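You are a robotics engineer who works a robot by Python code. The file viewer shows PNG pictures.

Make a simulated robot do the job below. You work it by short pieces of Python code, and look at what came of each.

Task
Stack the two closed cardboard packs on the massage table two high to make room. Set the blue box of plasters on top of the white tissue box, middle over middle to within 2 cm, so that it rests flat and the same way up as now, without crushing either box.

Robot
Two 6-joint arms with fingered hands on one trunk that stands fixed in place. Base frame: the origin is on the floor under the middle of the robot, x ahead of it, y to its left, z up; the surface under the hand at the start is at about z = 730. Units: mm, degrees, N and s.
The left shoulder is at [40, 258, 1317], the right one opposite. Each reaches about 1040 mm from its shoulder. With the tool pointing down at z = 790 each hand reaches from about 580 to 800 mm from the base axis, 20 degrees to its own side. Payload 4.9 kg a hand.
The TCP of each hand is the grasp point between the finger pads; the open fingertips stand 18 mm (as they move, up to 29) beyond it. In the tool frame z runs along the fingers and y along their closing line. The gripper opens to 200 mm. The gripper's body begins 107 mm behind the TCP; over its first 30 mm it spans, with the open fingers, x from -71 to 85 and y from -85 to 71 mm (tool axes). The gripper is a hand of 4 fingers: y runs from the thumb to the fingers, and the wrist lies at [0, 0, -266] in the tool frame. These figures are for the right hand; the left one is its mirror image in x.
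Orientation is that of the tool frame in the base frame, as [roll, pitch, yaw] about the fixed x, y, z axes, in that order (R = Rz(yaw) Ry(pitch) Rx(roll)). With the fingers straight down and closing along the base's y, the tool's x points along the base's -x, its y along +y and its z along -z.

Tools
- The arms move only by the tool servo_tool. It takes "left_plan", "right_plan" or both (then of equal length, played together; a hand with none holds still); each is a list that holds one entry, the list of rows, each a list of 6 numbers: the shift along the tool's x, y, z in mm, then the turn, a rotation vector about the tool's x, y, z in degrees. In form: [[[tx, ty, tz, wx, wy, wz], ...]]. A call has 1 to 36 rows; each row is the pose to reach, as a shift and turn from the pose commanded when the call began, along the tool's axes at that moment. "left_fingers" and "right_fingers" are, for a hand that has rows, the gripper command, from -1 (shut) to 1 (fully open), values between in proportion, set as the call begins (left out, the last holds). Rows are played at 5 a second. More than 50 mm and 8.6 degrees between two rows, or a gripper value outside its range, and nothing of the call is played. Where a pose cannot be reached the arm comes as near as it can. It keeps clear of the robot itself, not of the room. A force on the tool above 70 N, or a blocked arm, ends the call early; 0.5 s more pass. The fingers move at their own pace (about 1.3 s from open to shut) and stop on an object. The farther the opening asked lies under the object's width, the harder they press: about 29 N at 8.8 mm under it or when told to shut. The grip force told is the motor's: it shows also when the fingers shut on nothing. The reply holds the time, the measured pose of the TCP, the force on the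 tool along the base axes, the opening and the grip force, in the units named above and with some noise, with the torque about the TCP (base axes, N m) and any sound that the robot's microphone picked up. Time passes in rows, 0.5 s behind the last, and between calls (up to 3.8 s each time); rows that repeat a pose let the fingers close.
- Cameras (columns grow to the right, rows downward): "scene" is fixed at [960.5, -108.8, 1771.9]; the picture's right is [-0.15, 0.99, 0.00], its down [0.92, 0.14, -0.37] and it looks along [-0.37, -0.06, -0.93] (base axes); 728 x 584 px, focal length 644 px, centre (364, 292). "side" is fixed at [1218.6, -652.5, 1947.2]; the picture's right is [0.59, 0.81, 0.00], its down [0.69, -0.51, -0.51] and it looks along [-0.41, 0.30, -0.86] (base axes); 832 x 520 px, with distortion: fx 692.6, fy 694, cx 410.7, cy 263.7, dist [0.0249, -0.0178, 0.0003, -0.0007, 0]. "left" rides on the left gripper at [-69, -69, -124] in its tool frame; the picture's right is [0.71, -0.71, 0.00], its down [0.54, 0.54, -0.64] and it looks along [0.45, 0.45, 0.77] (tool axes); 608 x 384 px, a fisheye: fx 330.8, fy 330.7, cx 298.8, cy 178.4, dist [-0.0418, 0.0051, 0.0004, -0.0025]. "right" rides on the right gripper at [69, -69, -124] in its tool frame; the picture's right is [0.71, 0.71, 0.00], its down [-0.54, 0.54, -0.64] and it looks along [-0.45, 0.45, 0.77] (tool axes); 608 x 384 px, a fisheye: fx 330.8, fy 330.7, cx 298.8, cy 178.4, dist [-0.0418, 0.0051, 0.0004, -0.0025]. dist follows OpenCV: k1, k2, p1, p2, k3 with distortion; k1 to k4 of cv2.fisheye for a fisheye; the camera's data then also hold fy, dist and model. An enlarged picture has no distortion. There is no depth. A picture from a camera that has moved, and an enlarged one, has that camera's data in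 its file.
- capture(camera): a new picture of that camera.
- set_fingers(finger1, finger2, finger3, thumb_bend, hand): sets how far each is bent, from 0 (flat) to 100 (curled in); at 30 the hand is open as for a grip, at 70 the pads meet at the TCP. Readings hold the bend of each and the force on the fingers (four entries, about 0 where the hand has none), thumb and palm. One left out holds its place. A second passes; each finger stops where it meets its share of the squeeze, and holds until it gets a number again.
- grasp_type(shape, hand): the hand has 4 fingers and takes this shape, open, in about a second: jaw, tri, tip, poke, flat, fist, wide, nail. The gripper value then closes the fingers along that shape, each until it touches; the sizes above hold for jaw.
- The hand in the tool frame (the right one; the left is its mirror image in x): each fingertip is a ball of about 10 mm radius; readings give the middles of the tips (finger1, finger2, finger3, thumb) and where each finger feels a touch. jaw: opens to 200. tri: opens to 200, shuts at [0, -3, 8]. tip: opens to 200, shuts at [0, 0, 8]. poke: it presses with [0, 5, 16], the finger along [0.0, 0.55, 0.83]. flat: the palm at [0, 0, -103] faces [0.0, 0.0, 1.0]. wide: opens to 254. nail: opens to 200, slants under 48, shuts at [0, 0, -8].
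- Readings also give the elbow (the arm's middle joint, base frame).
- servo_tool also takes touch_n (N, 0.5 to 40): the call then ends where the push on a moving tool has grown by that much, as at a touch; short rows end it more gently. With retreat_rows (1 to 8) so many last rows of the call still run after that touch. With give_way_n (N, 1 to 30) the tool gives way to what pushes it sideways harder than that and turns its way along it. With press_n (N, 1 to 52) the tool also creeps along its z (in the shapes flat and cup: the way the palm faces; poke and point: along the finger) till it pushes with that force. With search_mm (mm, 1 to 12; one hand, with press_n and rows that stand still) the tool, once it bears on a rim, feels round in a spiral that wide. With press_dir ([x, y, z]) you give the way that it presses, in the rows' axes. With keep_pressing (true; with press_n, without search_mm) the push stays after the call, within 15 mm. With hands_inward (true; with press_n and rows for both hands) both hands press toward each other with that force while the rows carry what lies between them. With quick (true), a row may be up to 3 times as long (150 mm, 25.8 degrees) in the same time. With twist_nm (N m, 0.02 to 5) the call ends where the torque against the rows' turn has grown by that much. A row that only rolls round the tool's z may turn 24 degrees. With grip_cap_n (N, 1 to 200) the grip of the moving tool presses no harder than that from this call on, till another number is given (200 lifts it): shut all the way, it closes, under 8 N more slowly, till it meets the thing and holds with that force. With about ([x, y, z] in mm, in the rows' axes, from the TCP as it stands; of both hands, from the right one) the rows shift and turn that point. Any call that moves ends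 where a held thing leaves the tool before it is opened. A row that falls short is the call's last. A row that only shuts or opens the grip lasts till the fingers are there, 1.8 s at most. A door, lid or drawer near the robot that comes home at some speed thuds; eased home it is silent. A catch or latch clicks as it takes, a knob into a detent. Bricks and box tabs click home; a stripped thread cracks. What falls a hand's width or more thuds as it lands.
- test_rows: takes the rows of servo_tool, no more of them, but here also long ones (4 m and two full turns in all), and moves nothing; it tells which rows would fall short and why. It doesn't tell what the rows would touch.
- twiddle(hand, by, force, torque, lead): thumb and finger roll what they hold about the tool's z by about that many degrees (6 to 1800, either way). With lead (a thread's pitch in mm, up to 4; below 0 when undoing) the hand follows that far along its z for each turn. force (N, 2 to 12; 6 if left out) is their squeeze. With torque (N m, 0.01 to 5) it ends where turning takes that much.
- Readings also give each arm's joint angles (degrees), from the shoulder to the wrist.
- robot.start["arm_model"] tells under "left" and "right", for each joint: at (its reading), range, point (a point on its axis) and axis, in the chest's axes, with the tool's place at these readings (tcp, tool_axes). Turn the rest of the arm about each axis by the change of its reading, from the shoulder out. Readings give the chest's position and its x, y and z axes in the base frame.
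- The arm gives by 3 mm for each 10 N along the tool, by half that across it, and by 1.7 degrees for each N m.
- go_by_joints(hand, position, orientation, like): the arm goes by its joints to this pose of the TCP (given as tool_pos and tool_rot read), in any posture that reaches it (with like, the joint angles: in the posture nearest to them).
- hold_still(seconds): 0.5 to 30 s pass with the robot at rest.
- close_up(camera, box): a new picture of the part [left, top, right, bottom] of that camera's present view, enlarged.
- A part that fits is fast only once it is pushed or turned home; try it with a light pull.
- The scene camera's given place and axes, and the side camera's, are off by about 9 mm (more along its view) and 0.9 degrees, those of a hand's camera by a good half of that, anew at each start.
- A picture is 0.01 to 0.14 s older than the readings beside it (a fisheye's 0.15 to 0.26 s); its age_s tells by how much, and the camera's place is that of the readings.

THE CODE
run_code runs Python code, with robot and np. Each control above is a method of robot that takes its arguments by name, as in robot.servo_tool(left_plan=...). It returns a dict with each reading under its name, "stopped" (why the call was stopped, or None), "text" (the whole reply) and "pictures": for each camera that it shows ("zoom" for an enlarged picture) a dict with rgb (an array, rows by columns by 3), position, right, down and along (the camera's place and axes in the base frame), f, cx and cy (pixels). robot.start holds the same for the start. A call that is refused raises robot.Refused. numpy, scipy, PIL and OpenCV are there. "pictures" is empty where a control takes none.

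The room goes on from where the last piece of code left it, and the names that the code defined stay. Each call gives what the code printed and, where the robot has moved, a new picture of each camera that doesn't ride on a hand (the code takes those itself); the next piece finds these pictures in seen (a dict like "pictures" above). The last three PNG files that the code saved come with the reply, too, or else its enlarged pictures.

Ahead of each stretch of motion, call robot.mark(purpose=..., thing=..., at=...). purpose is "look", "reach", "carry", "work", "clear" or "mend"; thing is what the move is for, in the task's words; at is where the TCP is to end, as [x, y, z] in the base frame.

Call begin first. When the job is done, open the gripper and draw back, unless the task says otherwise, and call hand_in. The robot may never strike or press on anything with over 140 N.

Request:
begin()

```text
The code runs in /workdir/runs/start0.
t: 0.0
left_tool_pos: [736.6, 258.1, 892.7]
left_tool_rot: [-180.0, 0.0, -180.0]
left_wrist_force: [-0.1, -0.2, 0.4]
left_moment: [-0.03, 0.0, 0.0]
left_grip_width: 199.6
left_grip_force: 0.0
left_shape: jaw
left_bend: [30.0, 30.0, 30.0, 30.0]
left_finger forces: [0.0, 0.0, 0.0, 0.1, 0.0, 0.0]
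left_fingertips: [[-110.4, 0.1, 8.4], [0.3, 110.3, 8.2], [110.5, -0.2, 8.2], [0.0, -110.2, 7.6]]
left_joint angles: [48.8, 0.0, 0.0, 55.1, 47.6, -130.8, 137.6]
left_elbow: [340.4, 258.0, 1093.2]
right_tool_pos: [486.0, -553.7, 1068.7]
right_tool_rot: [180.0, 0.1, 157.6]
right_wrist_force: [0.2, 1.0, 1.0]
right_moment: [0.0, 0.01, -0.01]
right_grip_width: 200.1
right_grip_force: 0.1
right_shape: jaw
right_bend: [30.0, 30.0, 30.0, 30.0]
right_finger forces: [0.0, 0.1, 0.0, 0.0, 0.0, 0.1]
right_fingertips: [[108.1, -0.4, 8.8], [-0.1, 108.2, 7.8], [-108.5, 0.0, 7.9], [0.0, -110.4, 8.5]]
right_joint angles: [-14.1, 113.2, 0.0, 102.1, 134.5, -84.7, -31.4]
right_elbow: [107.3, -599.5, 1452.9]
chest position: [0.3, -0.2, 1316.5]
chest axes: [[1.0, 0.0, 0.0], [0.0, 1.0, 0.0], [0.0, 0.0, 1.0]]
at 0 s; pictures: scene, side
```

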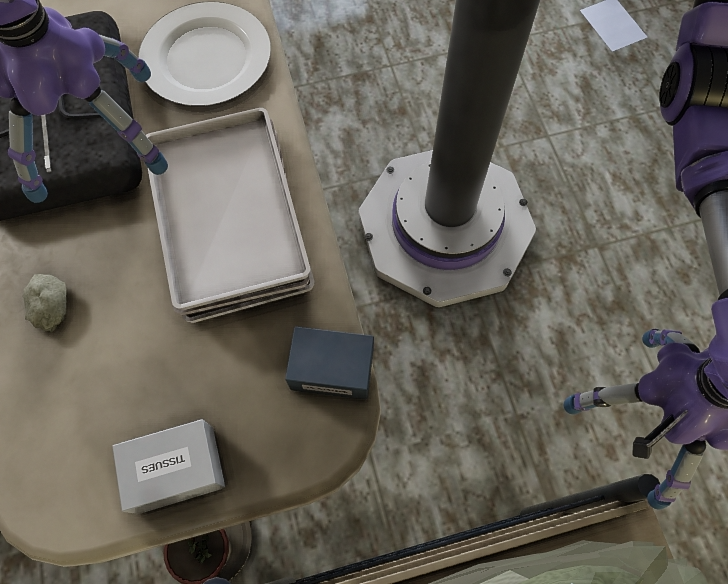

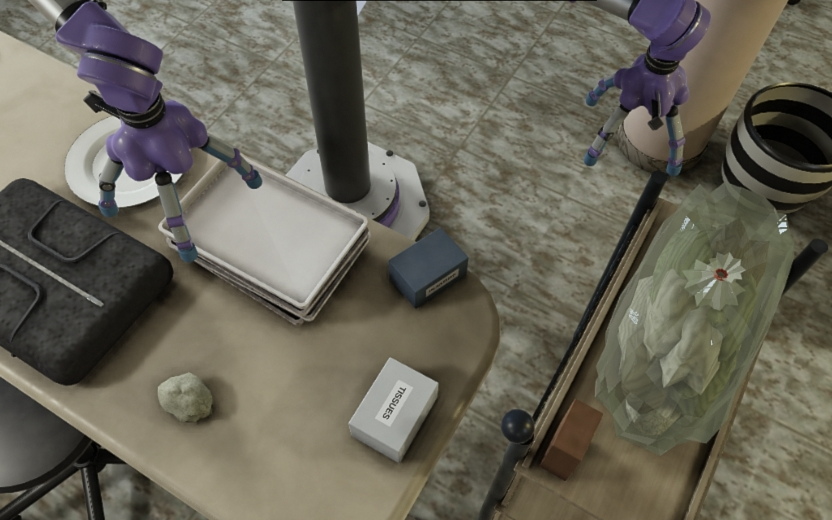

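```python
import numpy as np
from PIL import Image
print(robot.start.keys())
for k,v in robot.start['pictures'].items():
    print(k,{a:b for a,b in v.items() if a!='rgb'})
print(robot.start['arm_model'])
Z={}
for n,(c,b) in dict(sb=('scene',[270,310,390,410]),sw=('scene',[100,405,240,525]),db=('side',[370,215,490,315]),dw=('side',[330,350,460,470])).items():
    r=robot.close_up(camera=c,box=b)
    Z[n]=r['pictures']['zoom']
    print(n,Z[n]['rgb'].shape,{a:b for a,b in Z[n].items() if a!='rgb'})
Image.fromarray(Z['sb']['rgb']).save('sb.png');Image.fromarray(Z['db']['rgb']).save('db.png')
```

```text
dict_keys(['stopped', 'text', 't', 'left_tool_pos', 'left_tool_rot', 'left_wrist_force', 'left_moment', 'left_grip_width', 'left_grip_force', 'left_shape', 'left_bend', 'left_finger forces', 'left_fingertips', 'left_joint angles', 'left_elbow', 'right_tool_pos', 'right_tool_rot', 'right_wrist_force', 'right_moment', 'right_grip_width', 'right_grip_force', 'right_shape', 'right_bend', 'right_finger forces', 'right_fingertips', 'right_joint angles', 'right_elbow', 'chest position', 'chest axes', 'pictures', 'arm_model'])
scene {'position': array([ 960.5, -108.8, 1771.9]), 'right': array([-0.1523,  0.9883,  0.    ]), 'down': array([ 0.9178,  0.1414, -0.3711]), 'along': array([-0.3668, -0.0565, -0.9286]), 'f': 643.5, 'cx': 364.0, 'cy': 292.0, 'age_s': 0.092}
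right {'position': array([ 395.1, -592.2, 1193.1]), 'right': array([-3.849e-01,  9.229e-01,  3.000e-04]), 'down': array([0.7069, 0.2947, 0.643 ]), 'along': array([ 0.5934,  0.2477, -0.7659]), 'f': 330.8, 'cx': 298.8, 'cy': 178.4, 'fy': 330.7, 'dist': array([-0.0418,  0.0051,  0.0004, -0.0025]), 'model': 'fisheye', 'age_s': 0.214}
left {'position': array([ 803.5,  189.7, 1016.5]), 'right': array([-7.078e-01, -7.064e-01,  1.000e-04]), 'down': array([-0.5407,  0.5419,  0.6434]), 'along': array([-0.4546,  0.4554, -0.7655]), 'f': 330.8, 'cx': 298.8, 'cy': 178.4, 'fy': 330.7, 'dist': array([-0.0418,  0.0051,  0.0004, -0.0025]), 'model': 'fisheye', 'age_s': 0.192}
side {'position': array([1218.6, -652.5, 1947.2]), 'right': array([0.5903, 0.8072, 0.    ]), 'down': array([ 0.6932, -0.507 , -0.5122]), 'along': array([-0.4134,  0.3024, -0.8589]), 'f': 692.6, 'cx': 410.7, 'cy': 263.7, 'fy': 694.0, 'dist': array([ 0.0249, -0.0178,  0.0003, -0.0007,  0.    ]), 'model': 'radial', 'age_s': 0.084}
{'left': {'at': [48.75, 0.01, 0.0, 55.14, 47.56, -130.82, 137.57], 'range': [[-66.0, 170.0], [-23.0, 147.0], [0.0, 0.0], [2.0, 144.0], [-164.0, 164.0], [-164.0, 164.0], [-172.0, 172.0]], 'point': [[40.0, 181.6, 0.0], [40.0, 258.1, 0.0], [124.2, 258.1, -73.8], [342.2, 258.2, -221.4], [473.6, 258.2, -222.6], [736.3, 258.2, -157.6], [736.3, 258.2, -212.6]], 'axis': [[0.0, -1.0, 0.0], [0.6593, 0.0, 0.7519], [0.0, 0.0, 0.0], [0.0001, -1.0, -0.0001], [-0.9707, -0.0001, -0.2401], [-0.6389, -0.5846, 0.5001], [-0.0001, 0.0, 1.0]], 'slides': [False, False, False, False, False, False, False], 'tcp': [736.3, 258.2, -423.4], 'tool_axes': [[-1.0, -0.0004, -0.0001], [-0.0004, 1.0, 0.0], [0.0001, 0.0, -1.0]]}, 'right': {'at': [-14.14, 113.25, 0.0, 102.1, 134.45, -84.73, -31.39], 'range': [[-66.0, 170.0], [-23.0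, 147.0], [0.0, 0.0], [2.0, 144.0], [-164.0, 164.0], [-164.0, 164.0], [-172.0, 172.0]], 'point': [[40.0, -181.7, 0.0], [40.0, -258.1, 0.0], [50.8, -361.0, 42.8], [107.8, -601.0, 134.8], [235.6, -605.9, 104.8], [486.7, -553.8, 18.5], [486.7, -553.8, -36.5]], 'axis': [[0.0, -1.0, 0.0], [-0.9697, 0.0, 0.2443], [0.0, 0.0, 0.0], [0.2244, 0.3947, 0.891], [0.928, 0.1925, -0.3191], [0.5119, -0.6984, -0.5002], [0.0, 0.0, -1.0]], 'slides': [False, False, False, False, False, False, False], 'tcp': [486.7, -553.8, -247.2], 'tool_axes': [[-0.9247, 0.3806, 0.0], [0.3806, 0.9247, 0.0], [0.0, 0.0, -1.0]]}}
sb (584, 728, 3) {'position': array([ 960.5, -108.8, 1771.9]), 'right': array([-0.1523,  0.9883,  0.    ]), 'down': array([ 0.9178,  0.1414, -0.3711]), 'along': array([-0.3668, -0.0565, -0.9286]), 'f': 3758.2, 'cx': 562.6, 'cy': -105.1, 'age_s': 0.092}
sw (584, 728, 3) {'position': array([ 960.5, -108.8, 1771.9]), 'right': array([-0.1523,  0.9883,  0.    ]), 'down': array([ 0.9178,  0.1414, -0.3711]), 'along': array([-0.3668, -0.0565, -0.9286]), 'f': 3131.8, 'cx': 1308.1, 'cy': -549.9, 'age_s': 0.092}
db (518, 832, 3) {'position': array([1218.6, -652.5, 1947.2]), 'right': array([0.5903, 0.8072, 0.    ]), 'down': array([ 0.6932, -0.507 , -0.5122]), 'along': array([-0.4134,  0.3024, -0.8589]), 'f': 3595.8, 'cx': 315.7, 'cy': 252.4, 'age_s': 0.084}
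dw (518, 832, 3) {'position': array([1218.6, -652.5, 1947.2]), 'right': array([0.5903, 0.8072, 0.    ]), 'down': array([ 0.6932, -0.507 , -0.5122]), 'along': array([-0.4134,  0.3024, -0.8589]), 'f': 3008.3, 'cx': 483.9, 'cy': -373.7, 'age_s': 0.084}
at 0 s; pictures: sb.png, db.png
```

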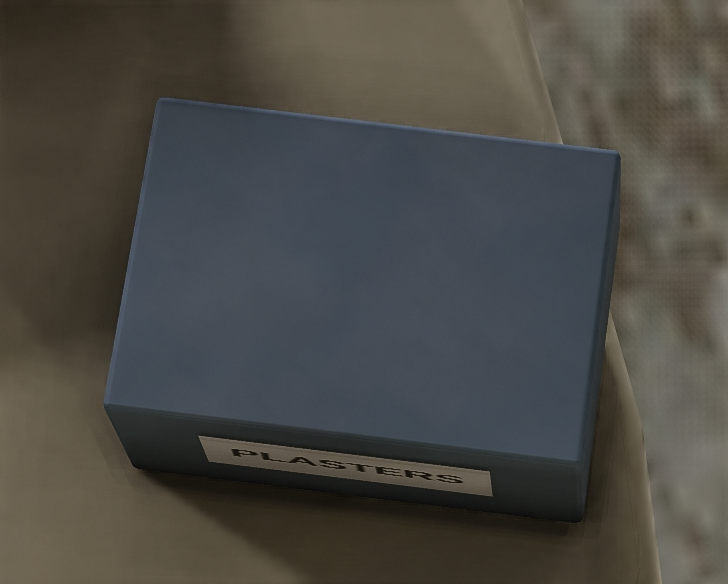

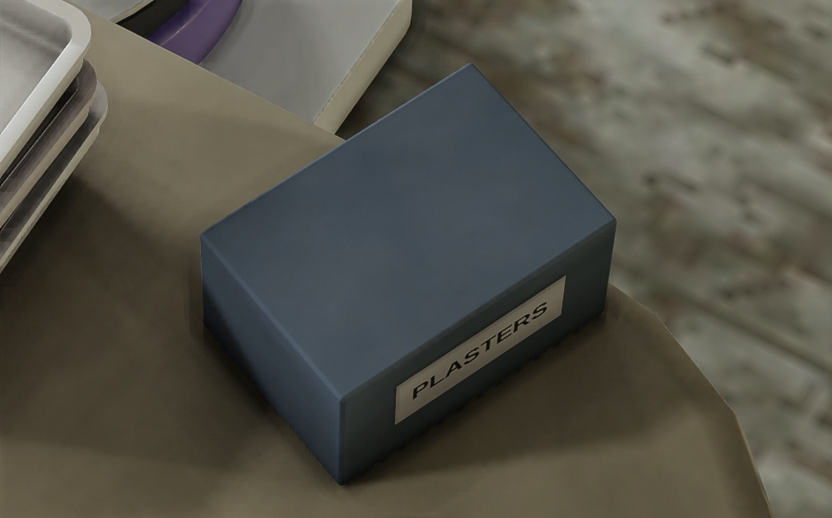

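```python
Image.fromarray(Z['sw']['rgb']).save('sw.png');Image.fromarray(Z['dw']['rgb']).save('dw.png')
Image.fromarray(robot.start['pictures']['right']['rgb']).save('r0.png')
```

```text
at 0 s; pictures: sw.png, dw.png, r0.png
```

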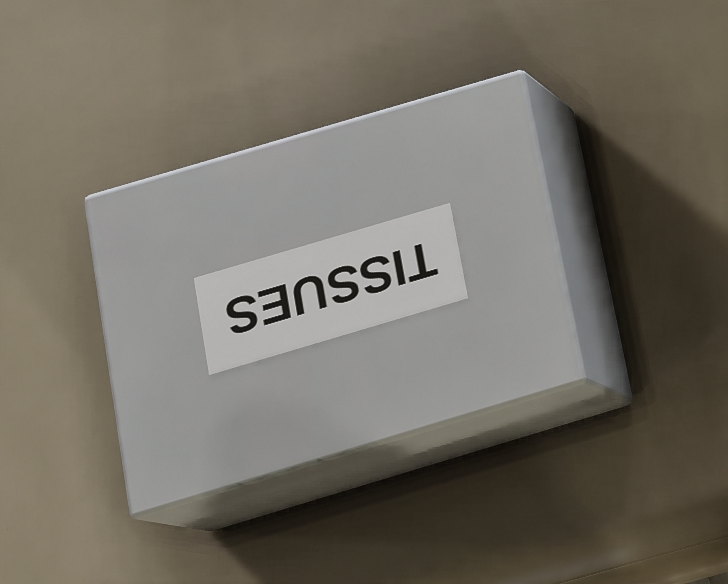

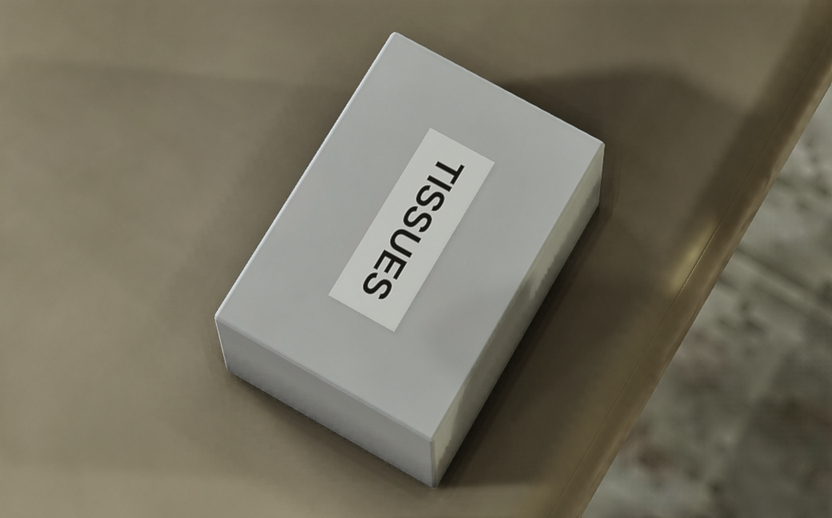

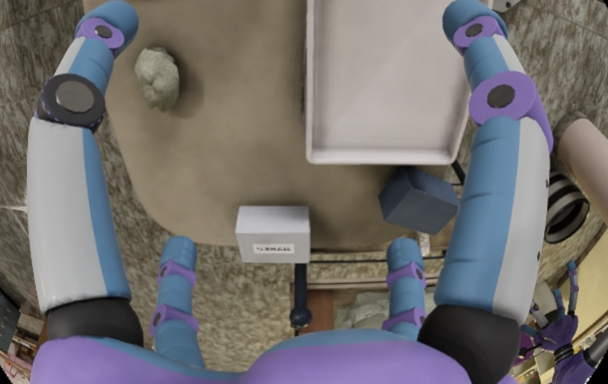

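```python
import cv2
def ray(c,u,v):
    if 'dist' in c and c.get('dist') is not None:
        K=np.array([[c['f'],0,c['cx']],[0,c.get('fy',c['f']),c['cy']],[0,0,1.]])
        p=np.array([[[u,v]]],float)
        if c['model']=='fisheye': x,y=cv2.fisheye.undistortPoints(p,K,np.array(c['dist'],float))[0,0]
        else: x,y=cv2.undistortPoints(p,K,np.array(c['dist'],float))[0,0]
    else: x,y=(u-c['cx'])/c['f'],(v-c['cy'])/c['f']
    d=c['along']+x*c['right']+y*c['down']
    return np.array(c['position'],float),d/np.linalg.norm(d)
def tri(rs):
    A=np.zeros((3,3));b=np.zeros(3)
    for o,d in rs:
        M=np.eye(3)-np.outer(d,d);A+=M;b+=M@o
    p=np.linalg.solve(A,b)
    return p,[round(float(np.linalg.norm(np.cross(p-o,d))),1) for o,d in rs]
def onz(r,z):
    o,d=r;return o+d*(z-o[2])/d[2]
def proj(c,P):
    P=np.atleast_2d(P)-c['position']
    X=np.stack([P@c['right'],P@c['down'],P@c['along']],1)
    if c.get('dist') is not None:
        K=np.array([[c['f'],0,c['cx']],[0,c.get('fy',c['f']),c['cy']],[0,0,1.]])
        if c['model']=='fisheye': return cv2.fisheye.projectPoints(X[None],np.zeros(3),np.zeros(3),K,np.array(c['dist'],float))[0][0]
        return cv2.projectPoints(X,np.zeros(3),np.zeros(3),K,np.array(c['dist'],float))[0][:,0]
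    return np.stack([c['cx']+c['f']*X[:,0]/X[:,2],c['cy']+c['f']*X[:,1]/X[:,2]],1)
obs={'b':dict(A=((160,98),(201,236)),B=((621,151),(471,63)),C=((581,460),(617,220)),D=((105,405),(342,398)),Dl=((136,467),(342,486)),Cl=((582,521),(605,312))),
'w':dict(A=((85,198),(215,318)),B=((523,70),(394,32)),C=((586,378),(605,143)),D=((131,516),(434,440)),Dl=((215,531),(436,488)),Cl=((632,402),(599,207)))}
P={}
for o in obs:
    P[o]={}
    for k,(a,b) in obs[o].items():
        p,e=tri([ray(Z['s'+o],*a),ray(Z['d'+o],*b)]);P[o][k]=p
        print(o,k,p.round(1),e)
    q=P[o]
    print('center',np.mean([q[k] for k in 'ABCD'],0).round(1),[np.linalg.norm(q[a]-q[b]).round(1) for a,b in ['AB','DC','AD','BC']], [np.degrees(np.arctan2(*(q[b]-q[a])[[1,0]])).round(1) for a,b in ['AB','DC','AD','BC']])
```

```text
b A [ 639.4 -272.9  788.4] [9.3, 9.3]
b B [ 636.7 -144.3  789.8] [8.3, 8.3]
b C [ 723.9 -142.1  788.3] [7.6, 7.6]
b D [ 726.9 -271.   789.5] [9.7, 9.7]
b Dl [ 726.9 -270.3  718.4] [9.8, 9.8]
b Cl [ 724.5 -141.6  718.6] [8.1, 8.1]
center [ 681.7 -207.6  789. ] [np.float64(128.7), np.float64(128.9), np.float64(87.5), np.float64(87.3)] [np.float64(91.2), np.float64(91.3), np.float64(1.3), np.float64(1.4)]
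w A [ 863.9 -512.5  781.4] [11.9, 11.9]
w B [ 805.8 -385.9  784.1] [10.6, 10.6]
w C [ 894.9 -344.1  782.6] [9.6, 9.6]
w D [ 953.3 -470.6  781.3] [11.0, 11.0]
w Dl [ 953.  -469.7  707.1] [11.9, 11.9]
w Cl [ 895.6 -344.6  709.6] [9.7, 9.7]
center [ 879.5 -428.3  782.4] [np.float64(139.3), np.float64(139.4), np.float64(98.8), np.float64(98.3)] [np.float64(114.6), np.float64(114.8), np.float64(25.1), np.float64(25.2)]
at 0 s; pictures: none, as the robot has not moved
```

```python
from scipy.spatial.transform import Rotation as Rot
S=robot.start
def pose(r,h): return np.array(r[h+'_tool_pos'],float),Rot.from_euler('xyz',r[h+'_tool_rot'],degrees=True).as_matrix()
tips={}
for h in ['left','right']:
    p,R=pose(S,h);tips[h]=p+np.array(S[h+'_fingertips'])@R.T
    print(h,tips[h].round(1))
    for c in ['scene','side']: print(c,proj(S['pictures'][c],tips[h]).round(1).tolist())
for n,(c,b) in dict(sr=('scene',[0,40,200,220]),sl=('scene',[550,315,728,525]),dr=('side',[85,140,285,275]),dl=('side',[560,70,710,190]),rw=('right',[215,185,335,280]),rb=('right',[365,150,475,250])).items():
    Z[n]=robot.close_up(camera=c,box=b)['pictures']['zoom']
from PIL import ImageDraw
def show(n,pts,name=None,c=None,r=3):
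    im=Image.fromarray(Z[n]['rgb']).copy();d=ImageDraw.Draw(im)
    for u,v in proj(c or Z[n],pts): d.ellipse([u-r,v-r,u+r,v+r],outline='red')
    im.save((name or n)+'.png')
show('sr',tips['right']);show('sl',tips['left']);show('dr',tips['right'])
```

```text
left [[847.  258.2 884.3]
 [736.3 368.4 884.5]
 [626.1 257.9 884.5]
 [736.6 147.9 885.1]]
scene [[653.3, 503.0], [734.1, 431.8], [651.2, 343.6], [571.8, 407.5]]
side [[677.6, 173.0], [674.4, 113.0], [597.2, 104.5], [596.0, 163.1]]
right [[ 385.9 -512.9 1059.7]
 [ 527.3 -453.7 1060.9]
 [ 586.3 -595.1 1061. ]
 [ 443.9 -655.8 1060.2]]
scene [[139.8, 61.8], [153.1, 152.0], [33.6, 176.3], [26.7, 82.2]]
side [[181.4, 146.5], [255.5, 184.6], [192.4, 254.7], [114.6, 211.5]]
at 0 s; pictures: sr.png, sl.png, dr.png
```

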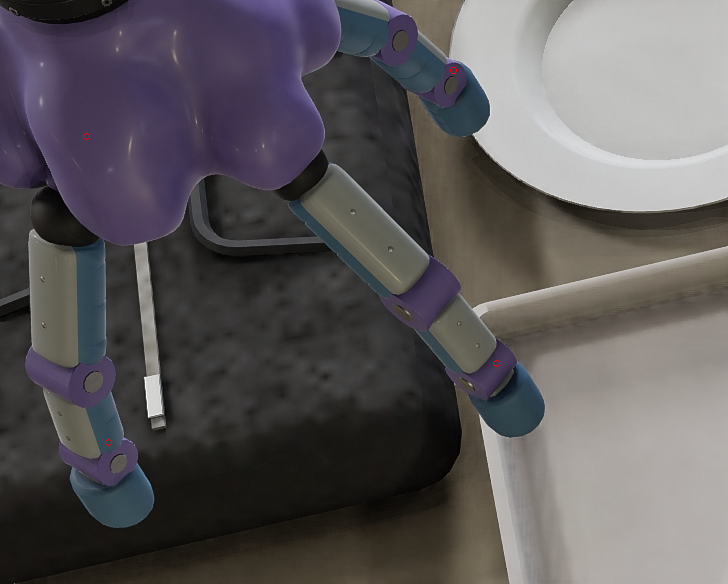

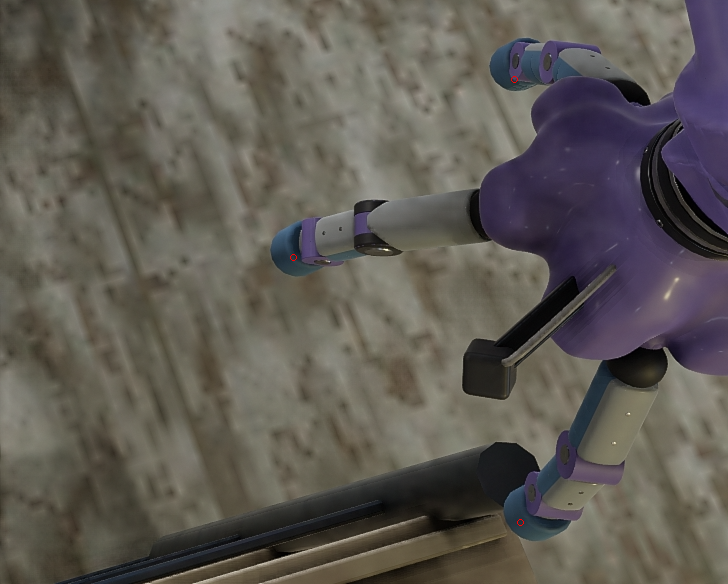

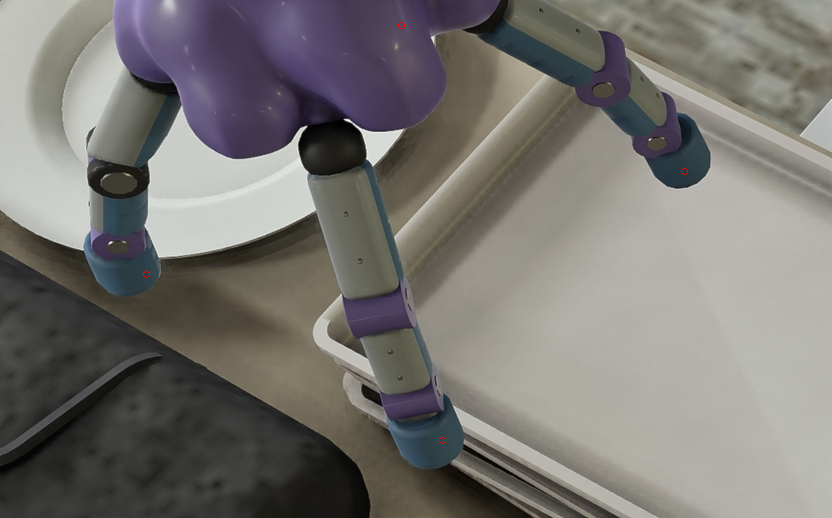

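```python
show('dl',tips['left']);show('rw',np.array(list(P['w'].values())));show('rb',np.array(list(P['b'].values())))
for n in ['rw','rb']: print({a:b for a,b in Z[n].items() if a!='rgb'})
```

```text
{'position': array([ 395.1, -592.2, 1193.1]), 'right': array([-3.849e-01,  9.229e-01,  3.000e-04]), 'down': array([0.7069, 0.2947, 0.643 ]), 'along': array([ 0.5934,  0.2477, -0.7659]), 'f': 1586.1, 'cx': 427.1, 'cy': 28.5, 'age_s': 0.214}
{'position': array([ 395.1, -592.2, 1193.1]), 'right': array([-3.849e-01,  9.229e-01,  3.000e-04]), 'down': array([0.7069, 0.2947, 0.643 ]), 'along': array([ 0.5934,  0.2477, -0.7659]), 'f': 1492.2, 'cx': -303.5, 'cy': 190.5, 'age_s': 0.214}
at 0 s; pictures: dl.png, rw.png, rb.png
```

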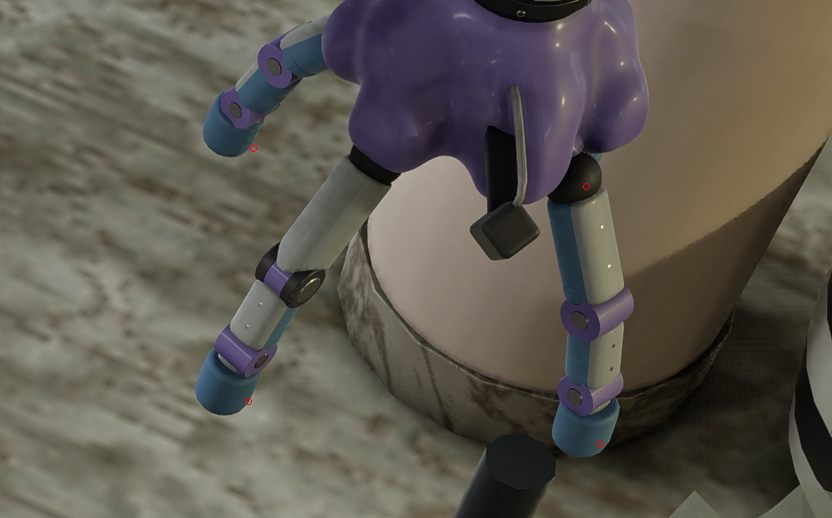

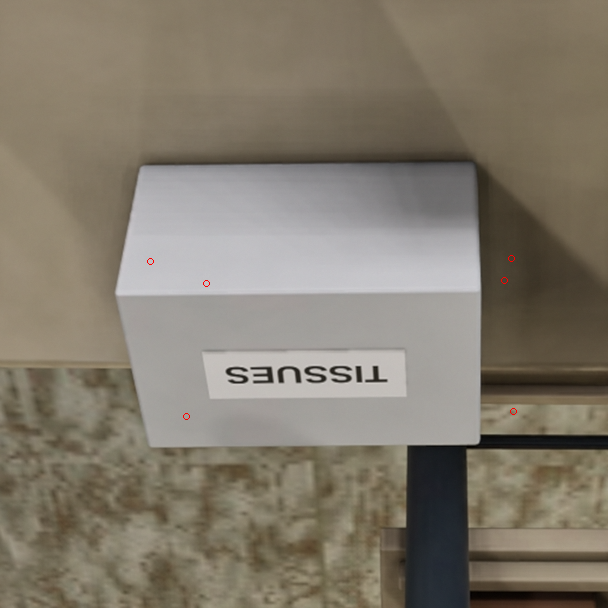

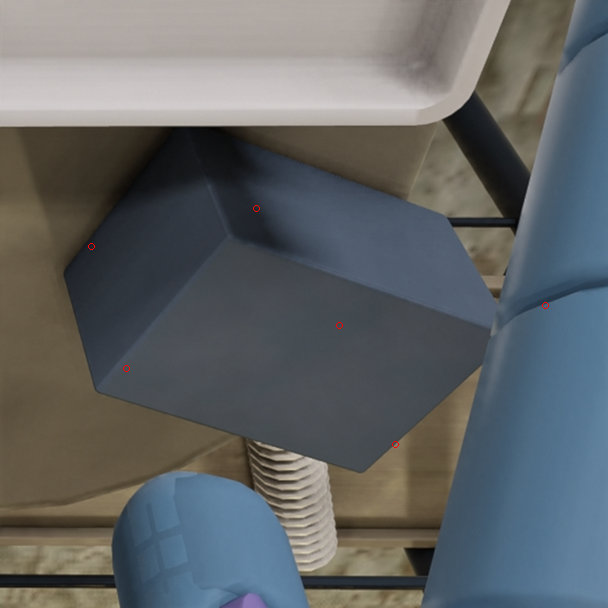

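```python
from scipy.optimize import least_squares
def corr(c,x):
    R=Rot.from_rotvec(np.radians(x[3:6])).as_matrix();c=dict(c)
    c['position']=c['position']+x[:3]
    for k in ['right','down','along']: c[k]=R@c[k]
    return c
def corners(b,zt):
    cx,cy,yaw,w,l,h=b;a=np.radians(yaw);ex=np.array([np.cos(a),np.sin(a),0]);ey=np.array([-np.sin(a),np.cos(a),0]);o={}
    for k,(i,j) in dict(A=(-1,-1),B=(-1,1),C=(1,1),D=(1,-1)).items():
        p=np.array([cx,cy,zt])+i*w/2*ex+j*l/2*ey;o[k+'l']=p;o[k]=p+[0,0,h]
    return o
O=[]
for o in obs:
    for k,(a,b) in obs[o].items(): O+= [('s'+o,o,k,a),('d'+o,o,k,b)]
O+=[('db','b','Al',(204,326)),('dw','w','Al',(228,370)),('sw','w','Bl',(574,110))]
O+=[('rw','w',k,p) for k,p in dict(A=(116,294),B=(482,292),C=(480,444),D=(149,447),Al=(141,165),Bl=(475,162)).items()]
O+=[('rb','b',k,p) for k,p in dict(A=(231,237),C=(362,473),D=(97,390),Dl=(64,273),Bl=(447,217)).items()]
T=[('sr','right',0,(467,112)),('sr','right',1,(517,408)),('sr','right',2,(122,499)),('sl','left',3,(293,250)),('sl','left',0,(527,516)),('sl','left',2,(511,65)),
('dr','right',1,(683,161)),('dr','right',2,(432,438)),('dr','right',3,(129,266)),('dl','left',2,(227,133)),('dl','left',3,(222,389)),('dl','left',0,(581,432))]
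ci={'s':0,'d':6,'r':12}
def res(x,v=False):
    r=[];B={'b':corners(x[18:24],x[30]),'w':corners(x[24:30],x[30])}
    for n,o,k,p in O:
        e=proj(corr(Z[n],x[ci[n[0]]:ci[n[0]]+6]),B[o][k])[0]-p;r+=list(e/2.)
        if v:print(n,k,e.round(1))
    for n,h,i,p in T:
        e=proj(corr(Z[n],x[ci[n[0]]:ci[n[0]]+6]),tips[h][i])[0]-p;r+=list(e/4.)
        if v:print(n,i,e.round(1))
    r+=list(x[:18]/np.array(([8]*3+[.7]*3)*2+[4]*3+[.4]*3))
    return np.array(r)
x0=np.r_[np.zeros(18),682,-208,1,87,129,70,880,-428,25,98,139,73,720]
f=least_squares(res,x0);X=f.x;res(X,True)
sd=np.sqrt(np.diag(np.linalg.inv(f.jac.T@f.jac)))
np.set_printoptions(suppress=True,precision=1)
print(X[:18].reshape(3,6));print(X[18:24],X[24:30],X[30]);print(sd[18:])
```

```text
sb A [-0.2  0.3]
db A [-0.8 -1.3]
sb B [-1.   0.4]
db B [ 0.6 -0.4]
sb C [0.1 2.6]
db C [-0.1 -0.4]
sb D [1.3 0.5]
db D [0.5 3.1]
sb Dl [-0.2 -1.2]
db Dl [-1.3  1.1]
sb Cl [ 0.5 -1.2]
db Cl [-1.4 -1.2]
sw A [ 1.1 -0.6]
dw A [ 1.2 -0.4]
sw B [-0.2 -0.2]
dw B [ 0.7 -0.2]
sw C [-0.6  1.4]
dw C [0.  0.3]
sw D [2.  0.3]
dw D [-0.1  1.1]
sw Dl [-4.1 -1.4]
dw Dl [-0.2  1.2]
sw Cl [ 1.5 -0.7]
dw Cl [-0.3 -3.9]
db Al [ 0.5 -0.4]
dw Al [0.6 0.7]
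sw Bl [-0.8 -0.1]
rw A [0.4 0.6]
rw B [-2.1 -0.8]
rw C [-1.5  1.4]
rw D [0.5 1.1]
rw Al [ 0.9 -0.6]
rw Bl [ 0.7 -1.1]
rb A [0.8 0.2]
rb C [1.5 0.2]
rb D [0.3 1.2]
rb Dl [ 0.4 -1.8]
rb Bl [-1.6 -0.7]
sr 0 [-8.7  7. ]
sr 1 [-8.7 -2.7]
sr 2 [ 8.6 -6.9]
sl 3 [6.6 1.8]
sl 0 [ 2.4 -8.1]
sl 2 [1.5 6.5]
dr 1 [-10.9   1.9]
dr 2 [-0.3 -6.1]
dr 3 [4.9 2. ]
dl 2 [5.  4.8]
dl 3 [5.8 0.3]
dl 0 [-3.5 -0.6]
[[ 4.5 -2.1 15.1 -0.6  0.2 -1.3]
 [ 2.6 -3.4  2.8  0.1 -0.2 -0.4]
 [-5.   0.2  3.3 -0.1 -0.1  0.5]]
[ 686.3 -211.5    0.4   88.1  128.9   68.8] [ 882.2 -434.8   24.    98.3  138.4   69.9] 729.6454726205708
[1.1 0.7 0.2 0.4 0.4 0.7 1.  0.7 0.1 0.4 0.5 0.7 2.4]
at 0 s; pictures: none, as the robot has not moved
```

```python
sc=corr(S['pictures']['scene'],X[0:6]);sdc=corr(S['pictures']['side'],X[6:12])
print('edge',[onz(ray(sc,*p),728).round(0)[:2].tolist() for p in [(290,72),(325,200),(350,285),(362,330),(374,375),(379,410),(372,450),(340,485),(250,520)]])
for a,b in [((309,276),(369,221)),((176,308),(309,309))]:
    print('tray',tri([ray(sc,*a),ray(sdc,*b)]))
am=S['arm_model']['right'];chest=np.array([0,0,1316.5])
def fk(q,full=False):
    R=np.eye(3);t=np.zeros(3);pts=[]
    for i in range(7):
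        p=np.array(am['point'][i]);pts.append(R@p+t+chest)
        if i==2: continue
        a=np.array(am['axis'][i]);Ri=Rot.from_rotvec(a/np.linalg.norm(a)*np.radians(q[i]-am['at'][i])).as_matrix()
        t=R@(p-Ri@p)+t;R=R@Ri
    o=(R@np.array(am['tcp'])+t+chest,R@np.array(am['tool_axes']).T)
    return o+(pts,) if full else o
idx=[0,1,3,4,5,6];rg=np.array(am['range'])[idx]
def ik(p,R,q0):
    def r(x):
        q=np.zeros(7);q[idx]=x;pp,RR=fk(q)
        return np.r_[pp-p,300*Rot.from_matrix(RR@R.T).as_rotvec()]
    s=least_squares(r,np.clip(np.array(q0)[idx],rg[:,0]+.01,rg[:,1]-.01),bounds=(rg[:,0],rg[:,1]));q=np.zeros(7);q[idx]=s.x
    return q,np.linalg.norm(s.fun)
def Rt(az,th,flip=False):
    a,t=np.radians([az,th]);z=np.array([np.sin(t)*np.cos(a),np.sin(t)*np.sin(a),-np.cos(t)]);y=np.array([-np.sin(a),np.cos(a),0])*(-1 if flip else 1)
    return np.stack([np.cross(y,z),y,z],1)
from scipy.spatial.transform import Slerp
def track(p0,R0,p1,R1,q,n=12):
    sl=Slerp([0,1],Rot.from_matrix([R0,R1]));em=0
    for s in np.linspace(0,1,n+1)[1:]:
        q,e=ik(p0+(p1-p0)*s,sl(s).as_matrix(),q);em=max(em,e)
    return q,round(em,1)
p0,R0=pose(S,'right');q0=np.array(S['right_joint angles'])
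Pb=np.array([686.3,-211.5,779]);Pw=np.array([882.2,-434.8,849])
for azp,azd,th in [(-90,-12,30),(-90,-30,32),(-90,-35,35),(-90,-45,40),(0,0,30),(0,10,35)]:
    Ra,Rb=Rt(azp,th),Rt(azd,th);a=Pb-18*Ra[:,2];b=Pw-18*Rb[:,2]
    q1,e1=track(p0,R0,a+[0,0,100],Ra,q0);q2,e2=track(a+[0,0,100],Ra,a,Ra,q1,4);q3,e3=track(a+[0,0,100],Ra,b+[0,0,30],Rb,q1);q4,e4=track(b+[0,0,30],Rb,b,Rb,q3,3)
    print(azp,azd,th,'\n ',q1,e1,q2,e2,'\n ',q3,e3,q4,e4)
```

```text
edge [[72.0, -393.0], [363.0, -275.0], [529.0, -204.0], [611.0, -172.0], [688.0, -141.0], [745.0, -126.0], [811.0, -129.0], [872.0, -172.0], [942.0, -304.0]]
tray (array([ 562.2, -264. ,  826.7]), [0.5, 0.5])
tray (array([ 650.9, -462.8,  829.5]), [5.3, 5.3])
-90 -12 30 
  [-42.3 147.    0.  116.5  83.1 -17.4  70.6] 291.3 [-53.2 147.    0.  112.3  51.2 -12.8  98.8] 309.2 
  [-63.5 147.    0.   77.9 -97.6 -13.5 172. ] 279.7 [-66.  147.    0.   76.5 -96.5 -15.  172. ] 163.0
-90 -30 32 
  [-42.2 147.    0.  117.1  79.1 -18.8  74.6] 297.1 [-53.1 147.    0.  112.9  49.6 -14.6 100.6] 314.9 
  [-61.5 147.    0.   80.4 -86.7  -6.5 172. ] 286.8 [-64.4 147.    0.   79.1 -80.5  -8.7 167.1] 185.9
-90 -35 35 
  [-42.  147.    0.  118.   74.1 -21.   79.6] 305.7 [-52.9 147.    0.  113.7  47.9 -17.3 102.7] 323.5 
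  [-60.9 147.    0.   82.4 -44.   -6.5 132.5] 295.3 [-63.9 147.    0.   81.  -49.   -8.7 138.9] 193.0
-90 -45 40 
  [-41.9 147.    0.  119.5  67.5 -25.   86.3] 320.1 [-52.7 147.    0.  115.   45.8 -21.8 105.4] 337.9 
  [-59.8 147.    0.   85.6   0.7 -11.5  96.8] 310.1 [-62.8 147.    0.   84.2  -8.9 -12.4 107.2] 212.5
0 0 30 
  [-49.4 147.    0.  115.8 -29.5 -20.4  95.8] 156.7 [-61.3 147.    0.  109.9 -38.5 -28.  106.6] 182.8 
  [ -65.4  147.     0.    74.9 -104.1  -19.2  172. ] 152.2 [ -66.   147.     0.    75.4 -104.4  -18.6  172. ] 151.1
0 10 35 
  [-50.6 147.    0.  116.9 -25.7 -26.9  93.9] 151.1 [-62.5 147.    0.  110.6 -34.4 -33.8 104. ] 178.4 
  [ -66.   147.     0.    72.8 -106.3  -24.3  169.6] 144.9 [ -66.   147.     0.    75.1 -101.9  -22.2  163.6] 135.6
at 0 s; pictures: none, as the robot has not moved
```

```python
rng=np.random.default_rng(0)
def allik(p,R,n=40):
    out=[]
    for i in range(n):
        q=np.zeros(7);q[idx]=rng.uniform(rg[:,0],rg[:,1]);q,e=ik(p,R,q)
        if e<.5 and not any(np.abs(q-o).max()<1 for o in out): out.append(q)
    return out
print('start',allik(p0,R0))
for azp,azd,th,fl in [(-90,-30,32,0),(-90,-30,32,1),(0,0,30,0),(0,0,30,1)]:
    Ra,Rb=Rt(azp,th,fl),Rt(azd,th,fl);a=Pb-18*Ra[:,2];b=Pw-18*Rb[:,2]
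    print(azp,azd,th,fl)
    for q1 in allik(a+[0,0,100],Ra,25):
        q2,e2=track(a+[0,0,100],Ra,a,Ra,q1,4);q3,e3=track(a+[0,0,100],Ra,b+[0,0,30],Rb,q1);q4,e4=track(b+[0,0,30],Rb,b,Rb,q3,3)
        print('  ',q1,q2,e2,'\n       ',q3,e3,q4,e4,'elbow',fk(q2,True)[2][3],fk(q4,True)[2][3])
```

```text
start [array([  18.4,   67.3,    0. ,  102.3,  131.7, -147.9,    4.8]), array([-13.8, 112.7,   0. , 102.3, 134. , -85.1, -31. ]), array([-13.8, 112.7,   0. , 102.3, -95.3,  85.1,  99.7])]
-90 -30 32 0
   [  41.2  -18.9    0.    58.9    1.5 -132.4   50.9] [  41.3  -16.9    0.    44.7   -5.6 -115.3   49.8] 0.0 
        [ 53.3   8.4   0.   40.7  13.1 -76.9 -42.2] 0.0 [ 53.8   8.2   0.   35.6  10.5 -71.2 -43.2] 0.0 elbow [ 300.4 -149.8 1069.9] [ 357.4 -311.  1124.6]
   [ 41.2 -18.9   0.   58.9  84.3 132.4 133.7] [ 41.3 -16.9   0.   44.7  97.8 115.3 153.2] 0.0 
        [ 53.3   8.4   0.   40.7 149.8  76.9  94.5] 0.0 [ 53.8   8.2   0.   35.6 151.1  71.2  97.4] 0.0 elbow [ 300.4 -149.8 1069.9] [ 357.4 -311.  1124.6]
-90 -30 32 1
   [ 41.2 -18.9   0.   58.9  84.3 132.4 -46.3] [ 41.3 -16.9   0.   44.7  97.8 115.3 -26.8] 0.0 
        [ 53.3   8.4   0.   40.7 149.8  76.9 -85.5] 0.0 [ 53.8   8.2   0.   35.6 151.1  71.2 -82.6] 0.0 elbow [ 300.4 -149.8 1069.9] [ 357.4 -311.  1124.6]
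   [  41.2  -18.9    0.    58.9    1.5 -132.4 -129.1] [  41.3  -16.9    0.    44.7   -5.6 -115.3 -130.2] 0.0 
        [  66.3   -1.1    0.     2.   -44.1  -52.5 -172. ] 152.3 [  63.7   -0.3    0.     2.   -47.7  -47.4 -172. ] 149.7 elbow [ 300.4 -149.8 1069.9] [ 389.2 -256.1 1180.8]
0 0 30 0
   [ 16.4  -8.1   0.  100.9 138.7 105.6  55.1] [ 12.2  -6.8   0.   91.6 147.6  87.8  64.1] 0.0 
        [ 52.9  12.2   0.   42.7 164.   80.   59.6] 29.2 [ 52.5  11.4   0.   39.4 164.   75.4  62. ] 34.9 elbow [ 150.4 -214.   961.2] [ 350.2 -332.1 1120. ]
   [  16.4   -8.1    0.   100.9   25.5 -105.6  -58.1] [ 12.2  -6.8   0.   91.6  19.  -87.8 -64.5] 0.0 
        [ 53.5  14.6   0.   39.8  36.3 -76.4 -80.9] 0.0 [ 54.   14.2   0.   34.6  34.5 -70.8 -83.9] 0.0 elbow [ 150.4 -214.   961.2] [ 352.  -349.8 1130.5]
0 0 30 1
   [  16.4   -8.1    0.   100.9  138.7  105.6 -124.9] [  12.2   -6.8    0.    91.6  147.6   87.8 -115.9] 0.0 
        [  52.9   12.2    0.    42.7  164.    80.  -120.4] 29.2 [  52.5   11.4    0.    39.4  164.    75.4 -118. ] 34.9 elbow [ 150.4 -214.   961.2] [ 350.2 -332.1 1120. ]
   [  16.4   -8.1    0.   100.9   25.5 -105.6  121.9] [ 12.2  -6.8   0.   91.6  19.  -87.8 115.5] 0.0 
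        [ 53.5  14.6   0.   39.8  36.3 -76.4  99.1] 0.0 [ 54.   14.2   0.   34.6  34.5 -70.8  96.1] 0.0 elbow [ 150.4 -214.   961.2] [ 352.  -349.8 1130.5]
at 0 s; pictures: none, as the robot has not moved
```

```python
tipshape=np.array([[146,0,-18],[0,110,8],[-146,0,-18],[0,-110,8],[69,-69,-124]])
def sweep(qa,qb,n=10):
    pa,_=fk(qa);pb,_=fk(qb)
    for s in np.linspace(0,1,n+1):
        q=qa+(qb-qa)*s;p,R,pts=fk(q,True);u=(pb-pa)/np.linalg.norm(pb-pa);t=np.clip((p-pa)@u,0,np.linalg.norm(pb-pa))
        print('   ',round(s,1),p.round(0),'dev',np.linalg.norm(p-pa-t*u).round(0),'z',np.round(R[:,2]*100),'low',(p+tipshape@R.T)[:,2].min().round(0),'elb',pts[3].round(0))
for via,az,th in [((686,-202,930),-90,32),((680,-230,980),-70,20)]:
    Rv=Rt(az,th);q,e=ik(np.array(via,float),Rv,[41,-18,0,59,1.5,-132,51]);print(via,q,e);sweep(q0,q)
Rv=Rt(0,30);q,e=ik(np.array([660,-211,930.]),Rv,[16,-8,0,100,25,-105,-58]);print(q,e);sweep(q0,q)
```

```text
(686, -202, 930) [  42.3  -19.6    0.    62.1    4.6 -138.5   52.3] 1.451515333853851e-11
    0.0 [ 487. -553. 1069.] dev 0.0 z [   0.    0. -100.] low 1061.0 elb [ 108. -601. 1451.]
    0.1 [ 499. -616. 1048.] dev 67.0 z [  9.  -5. -99.] low 1040.0 elb [  82. -626. 1375.]
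    0.2 [ 508. -663. 1012.] dev 126.0 z [ 14. -11. -98.] low 1002.0 elb [  72. -631. 1293.]
    0.3 [ 518. -688.  963.] dev 174.0 z [ 16. -16. -98.] low 948.0 elb [  78. -616. 1211.]
    0.4 [ 532. -685.  908.] dev 213.0 z [ 14. -20. -97.] low 891.0 elb [ 100. -582. 1137.]
    0.5 [ 553. -654.  857.] dev 244.0 z [ 10. -23. -97.] low 838.0 elb [ 134. -530. 1077.]
    0.6 [ 580. -595.  818.] dev 255.0 z [  5. -26. -97.] low 798.0 elb [ 176. -464. 1035.]
    0.7 [ 612. -514.  802.] dev 239.0 z [ -1. -29. -96.] low 776.0 elb [ 220. -387. 1014.]
    0.8 [ 644. -417.  813.] dev 191.0 z [ -4. -35. -94.] low 779.0 elb [ 259. -303. 1016.]
    0.9 [ 671. -311.  856.] dev 111.0 z [ -4. -43. -90.] low 810.0 elb [ 288. -217. 1039.]
    1.0 [ 686. -202.  930.] dev 0.0 z [ -0. -53. -85.] low 868.0 elb [ 301. -133. 1079.]
(680, -230, 980) [  38.6  -14.2    0.    81.9   27.1 -148.6   33.6] 8.294054516590592e-13
    0.0 [ 487. -553. 1069.] dev 0.0 z [   0.    0. -100.] low 1061.0 elb [ 108. -601. 1451.]
    0.1 [ 490. -595. 1046.] dev 48.0 z [   6.   -2. -100.] low 1037.0 elb [  83. -625. 1378.]
    0.2 [ 498. -622. 1012.] dev 90.0 z [ 11.  -5. -99.] low 1002.0 elb [  72. -631. 1300.]
    0.3 [ 510. -632.  973.] dev 127.0 z [ 14.  -8. -99.] low 962.0 elb [  76. -619. 1221.]
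    0.4 [ 530. -622.  933.] dev 159.0 z [ 15. -11. -98.] low 922.0 elb [  94. -588. 1148.]
    0.5 [ 556. -592.  899.] dev 183.0 z [ 15. -14. -98.] low 887.0 elb [ 123. -542. 1086.]
    0.6 [ 586. -544.  876.] dev 192.0 z [ 14. -16. -98.] low 863.0 elb [ 161. -481. 1041.]
    0.7 [ 618. -479.  870.] dev 180.0 z [ 13. -19. -97.] low 854.0 elb [ 202. -410. 1015.]
    0.8 [ 647. -402.  884.] dev 144.0 z [ 11. -22. -97.] low 865.0 elb [ 241. -331. 1009.]
    0.9 [ 670. -317.  921.] dev 84.0 z [ 11. -27. -96.] low 896.0 elb [ 272. -248. 1023.]
    1.0 [ 680. -230.  980.] dev 0.0 z [ 12. -32. -94.] low 947.0 elb [ 291. -166. 1054.]
[  16.4   -9.3    0.   106.6   28.2 -113.4  -55.4] 4.853291436012798e-13
    0.0 [ 487. -553. 1069.] dev 0.0 z [   0.    0. -100.] low 1061.0 elb [ 108. -601. 1451.]
    0.1 [ 486. -568. 1029.] dev 43.0 z [   5.    1. -100.] low 1017.0 elb [  86. -625. 1380.]
    0.2 [ 493. -569.  986.] dev 83.0 z [ 11.   2. -99.] low 973.0 elb [  71. -631. 1303.]
    0.3 [ 506. -556.  945.] dev 116.0 z [ 18.   2. -98.] low 931.0 elb [  65. -621. 1227.]
    0.4 [ 526. -530.  910.] dev 139.0 z [ 24.   3. -97.] low 893.0 elb [  67. -594. 1153.]
    0.5 [ 550. -493.  883.] dev 150.0 z [ 30.   2. -95.] low 856.0 elb [  77. -552. 1087.]
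    0.6 [ 577. -446.  867.] dev 147.0 z [ 36.   2. -93.] low 831.0 elb [  94. -496. 1032.]
    0.7 [ 604. -392.  863.] dev 131.0 z [ 41.   2. -91.] low 820.0 elb [ 114. -430.  992.]
    0.8 [ 628. -333.  873.] dev 100.0 z [ 45.   1. -89.] low 823.0 elb [ 136. -356.  968.]
    0.9 [ 648. -272.  895.] dev 56.0 z [ 48.   0. -88.] low 841.0 elb [ 158. -277.  961.]
    1.0 [ 660. -211.  930.] dev 0.0 z [ 50.  -0. -87.] low 873.0 elb [ 175. -198.  972.]
at 0 s; pictures: none, as the robot has not moved
```

```python
qs=[41,-18,0,59,1.5,-132,51]
for azd,th in [(-30,32),(-36,34),(-40,36),(-44,38),(-48,40)]:
    Ra,Rb=Rt(-90,th),Rt(azd,th);a=Pb-18*Ra[:,2];b=Pw-18*Rb[:,2]
    qa,ea=ik(a,Ra,qs);ql,el=ik(a+[0,0,90],Ra,qs);qb,eb=ik(b,Rb,[53,8,0,36,10,-71,-43])
    print(azd,th,qa,round(ea,1),ql,round(el,1),qb,round(eb,1))
def summ(qa,qb):
    pa,_=fk(qa);pb,_=fk(qb);L=np.linalg.norm(pb-pa);u=(pb-pa)/L;dv=[];zz=[];lo=[]
    for s in np.linspace(0,1,21):
        p,R=fk(qa+(qb-qa)*s);t=np.clip((p-pa)@u,0,L);dv.append(np.linalg.norm(p-pa-t*u));zz.append(p[2]);lo.append((p+tipshape@R.T)[:,2].min())
    return round(max(dv)),round(min(pa[2],pb[2])-min(zz)),round(min(lo))
for via,az,th in [((686,-215,980),-85,30),((680,-260,1000),-70,30),((660,-330,1000),-60,25),((640,-400,1020),-50,25),((660,-330,1050),-50,35),((600,-450,1030),-40,20),((580,-480,1000),-40,15)]:
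    q,e=ik(np.array(via,float),Rt(az,th),qs);print(via,az,th,q,round(e,1),summ(q0,q))
```

```text
-30 32 [  41.3  -16.9    0.    44.7   -5.6 -115.3   49.8] 0.0 [  41.   -18.7    0.    57.9    0.7 -130.7   50.6] 0.0 [ 53.8   8.2   0.   35.6  10.5 -71.2 -43.2] 0.0
-36 34 [  42.1  -17.3    0.    42.5   -7.9 -114.8   50.9] 0.0 [  41.2  -19.3    0.    56.4   -2.  -130.    50.8] 0.0 [ 53.9   6.7   0.   34.8   4.3 -70.7 -34.6] 0.0
-40 36 [  43.   -17.8    0.    40.   -10.1 -114.4   52.1] 0.0 [  41.5  -19.8    0.    54.8   -4.5 -129.4   51.2] 0.0 [ 53.9   5.5   0.   34.2  -0.6 -70.2 -28.5] 0.0
-44 38 [  44.   -18.1    0.    37.1  -12.1 -113.9   53.4] 0.0 [  41.9  -20.3    0.    53.2   -7.  -128.8   51.7] 0.0 [ 54.5   4.4   0.   32.2  -6.  -69.5 -22.1] 0.0
-48 40 [  45.3  -18.5    0.    33.8  -14.1 -113.4   55. ] 0.0 [  42.3  -20.7    0.    51.4   -9.3 -128.2   52.3] 0.0 [ 56.1   3.2   0.   28.4 -11.7 -68.7 -15.2] 0.0
(686, -215, 980) -85 30 [  42.3  -19.1    0.    70.7   10.  -145.1   46.9] 0.0 (230, 138, 816)
(680, -260, 1000) -70 30 [  36.6  -16.2    0.    84.9    8.3 -139.6   22.2] 0.0 (199, 122, 840)
(660, -330, 1000) -60 25 [  33.    -3.9    0.    95.    33.  -148.4   18.1] 0.0 (151, 84, 886)
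(640, -400, 1020) -50 25 [  30.2   10.1    0.   102.6   55.4 -154.3   16. ] 0.0 (110, 65, 931)
(660, -330, 1050) -50 35 [  30.2   -8.4    0.   104.1   15.  -136.1   -5.5] 0.0 (149, 114, 888)
(600, -450, 1030) -40 20 [  26.6   27.9    0.   107.4   88.7 -161.6   22.9] 0.0 (73, 41, 977)
(580, -480, 1000) -40 15 [  22.9   36.     0.   104.9   92.1 -152.2   18. ] 0.0 (67, 16, 974)
at 0 s; pictures: none, as the robot has not moved
```

```python
TH=38
Ra,Rb=Rt(-89.6,TH),Rt(-44,TH)
via=np.array([640,-400,1000.]);Rv=Rt(-52,22)
qv,e=ik(via,Rv,qs);print(qv,e,summ(q0,qv))
pre=Pb-18*Ra[:,2]+[0,0,95]
print(track(via,Rv,pre,Ra,qv))
def rep(r):
    for k in ['stopped','t','right_tool_pos','right_tool_rot','right_wrist_force','right_moment','right_grip_width','right_grip_force','right_bend','right_finger forces','right_fingertips','right_joint angles']: print(k,r.get(k))
robot.mark(purpose='reach',thing='blue box of plasters',at=(Pb-18*Ra[:,2]).round(0).tolist())
r=robot.grasp_type(shape='tip',hand='right');rep(r)
r=robot.go_by_joints(hand='right',position=via.tolist(),orientation=Rot.from_matrix(Rv).as_euler('xyz',degrees=True).tolist(),like=qv.tolist());print(r['text'])
```

```text
[  30.2   10.8    0.    99.8   58.1 -154.4   19.2] 3.761173382518737e-13 (112, 54, 925)
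(array([  41.7,  -20.5,    0. ,   54.2,   -7. , -129.3,   51. ]), np.float64(0.0))
stopped None
t 0.9
right_tool_pos [486.0, -553.7, 1068.8]
right_tool_rot [180.0, 0.1, 157.6]
right_wrist_force [-0.6, 0.4, 0.3]
right_moment [-0.02, 0.0, -0.02]
right_grip_width 200.1
right_grip_force 0.1
right_bend [0.0, 30.0, 0.0, 30.0]
right_finger forces [0.0, 0.1, 0.0, 0.0, 0.0, 0.0]
right_fingertips [[142.9, 0.4, -11.3], [-0.1, 108.2, 7.8], [-143.1, 0.4, -11.5], [0.0, -110.4, 8.5]]
right_joint angles [-14.1, 113.3, 0.0, 102.1, 134.5, -84.7, -31.4]
t: 7.0
left_tool_pos: [736.6, 258.1, 892.7]
left_tool_rot: [-180.0, 0.0, -180.0]
left_wrist_force: [0.1, 0.0, 0.3]
left_moment: [0.0, -0.01, -0.05]
left_grip_width: 199.7
left_grip_force: 0.2
left_shape: jaw
left_bend: [30.0, 30.0, 30.0, 30.0]
left_finger forces: [0.0, 0.1, 0.0, 0.0, 0.0, 0.0]
left_fingertips: [[-110.4, 0.1, 8.4], [0.3, 110.3, 8.2], [110.5, -0.2, 8.2], [0.0, -110.2, 7.6]]
left_joint angles: [48.8, 0.0, 0.0, 55.1, 47.6, -130.8, 137.6]
left_elbow: [340.4, 258.0, 1093.2]
right_tool_pos: [601.7, -482.1, 960.5]
right_tool_rot: [177.7, 18.0, 134.0]
right_wrist_force: [0.4, -0.5, -0.1]
right_moment: [-0.01, 0.02, 0.02]
right_grip_width: 199.6
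right_grip_force: 0.0
right_shape: tip
right_bend: [0.0, 30.0, 0.0, 30.0]
right_finger forces: [0.0, 0.1, 0.0, 0.0, 0.0, 0.1]
right_fingertips: [[145.9, -0.1, -12.8], [-0.1, 108.2, 7.8], [-144.2, -0.2, -12.5], [0.0, -110.4, 8.5]]
right_joint angles: [-44.4, 147.8, 0.0, 101.8, 116.7, -31.8, 1.2]
right_elbow: [285.2, -458.0, 1518.2]
chest position: [0.3, -0.2, 1316.5]
chest axes: [[1.0, 0.0, 0.0], [0.0, 1.0, 0.0], [0.0, 0.0, 1.0]]
at 7 s; pictures: scene, side
```

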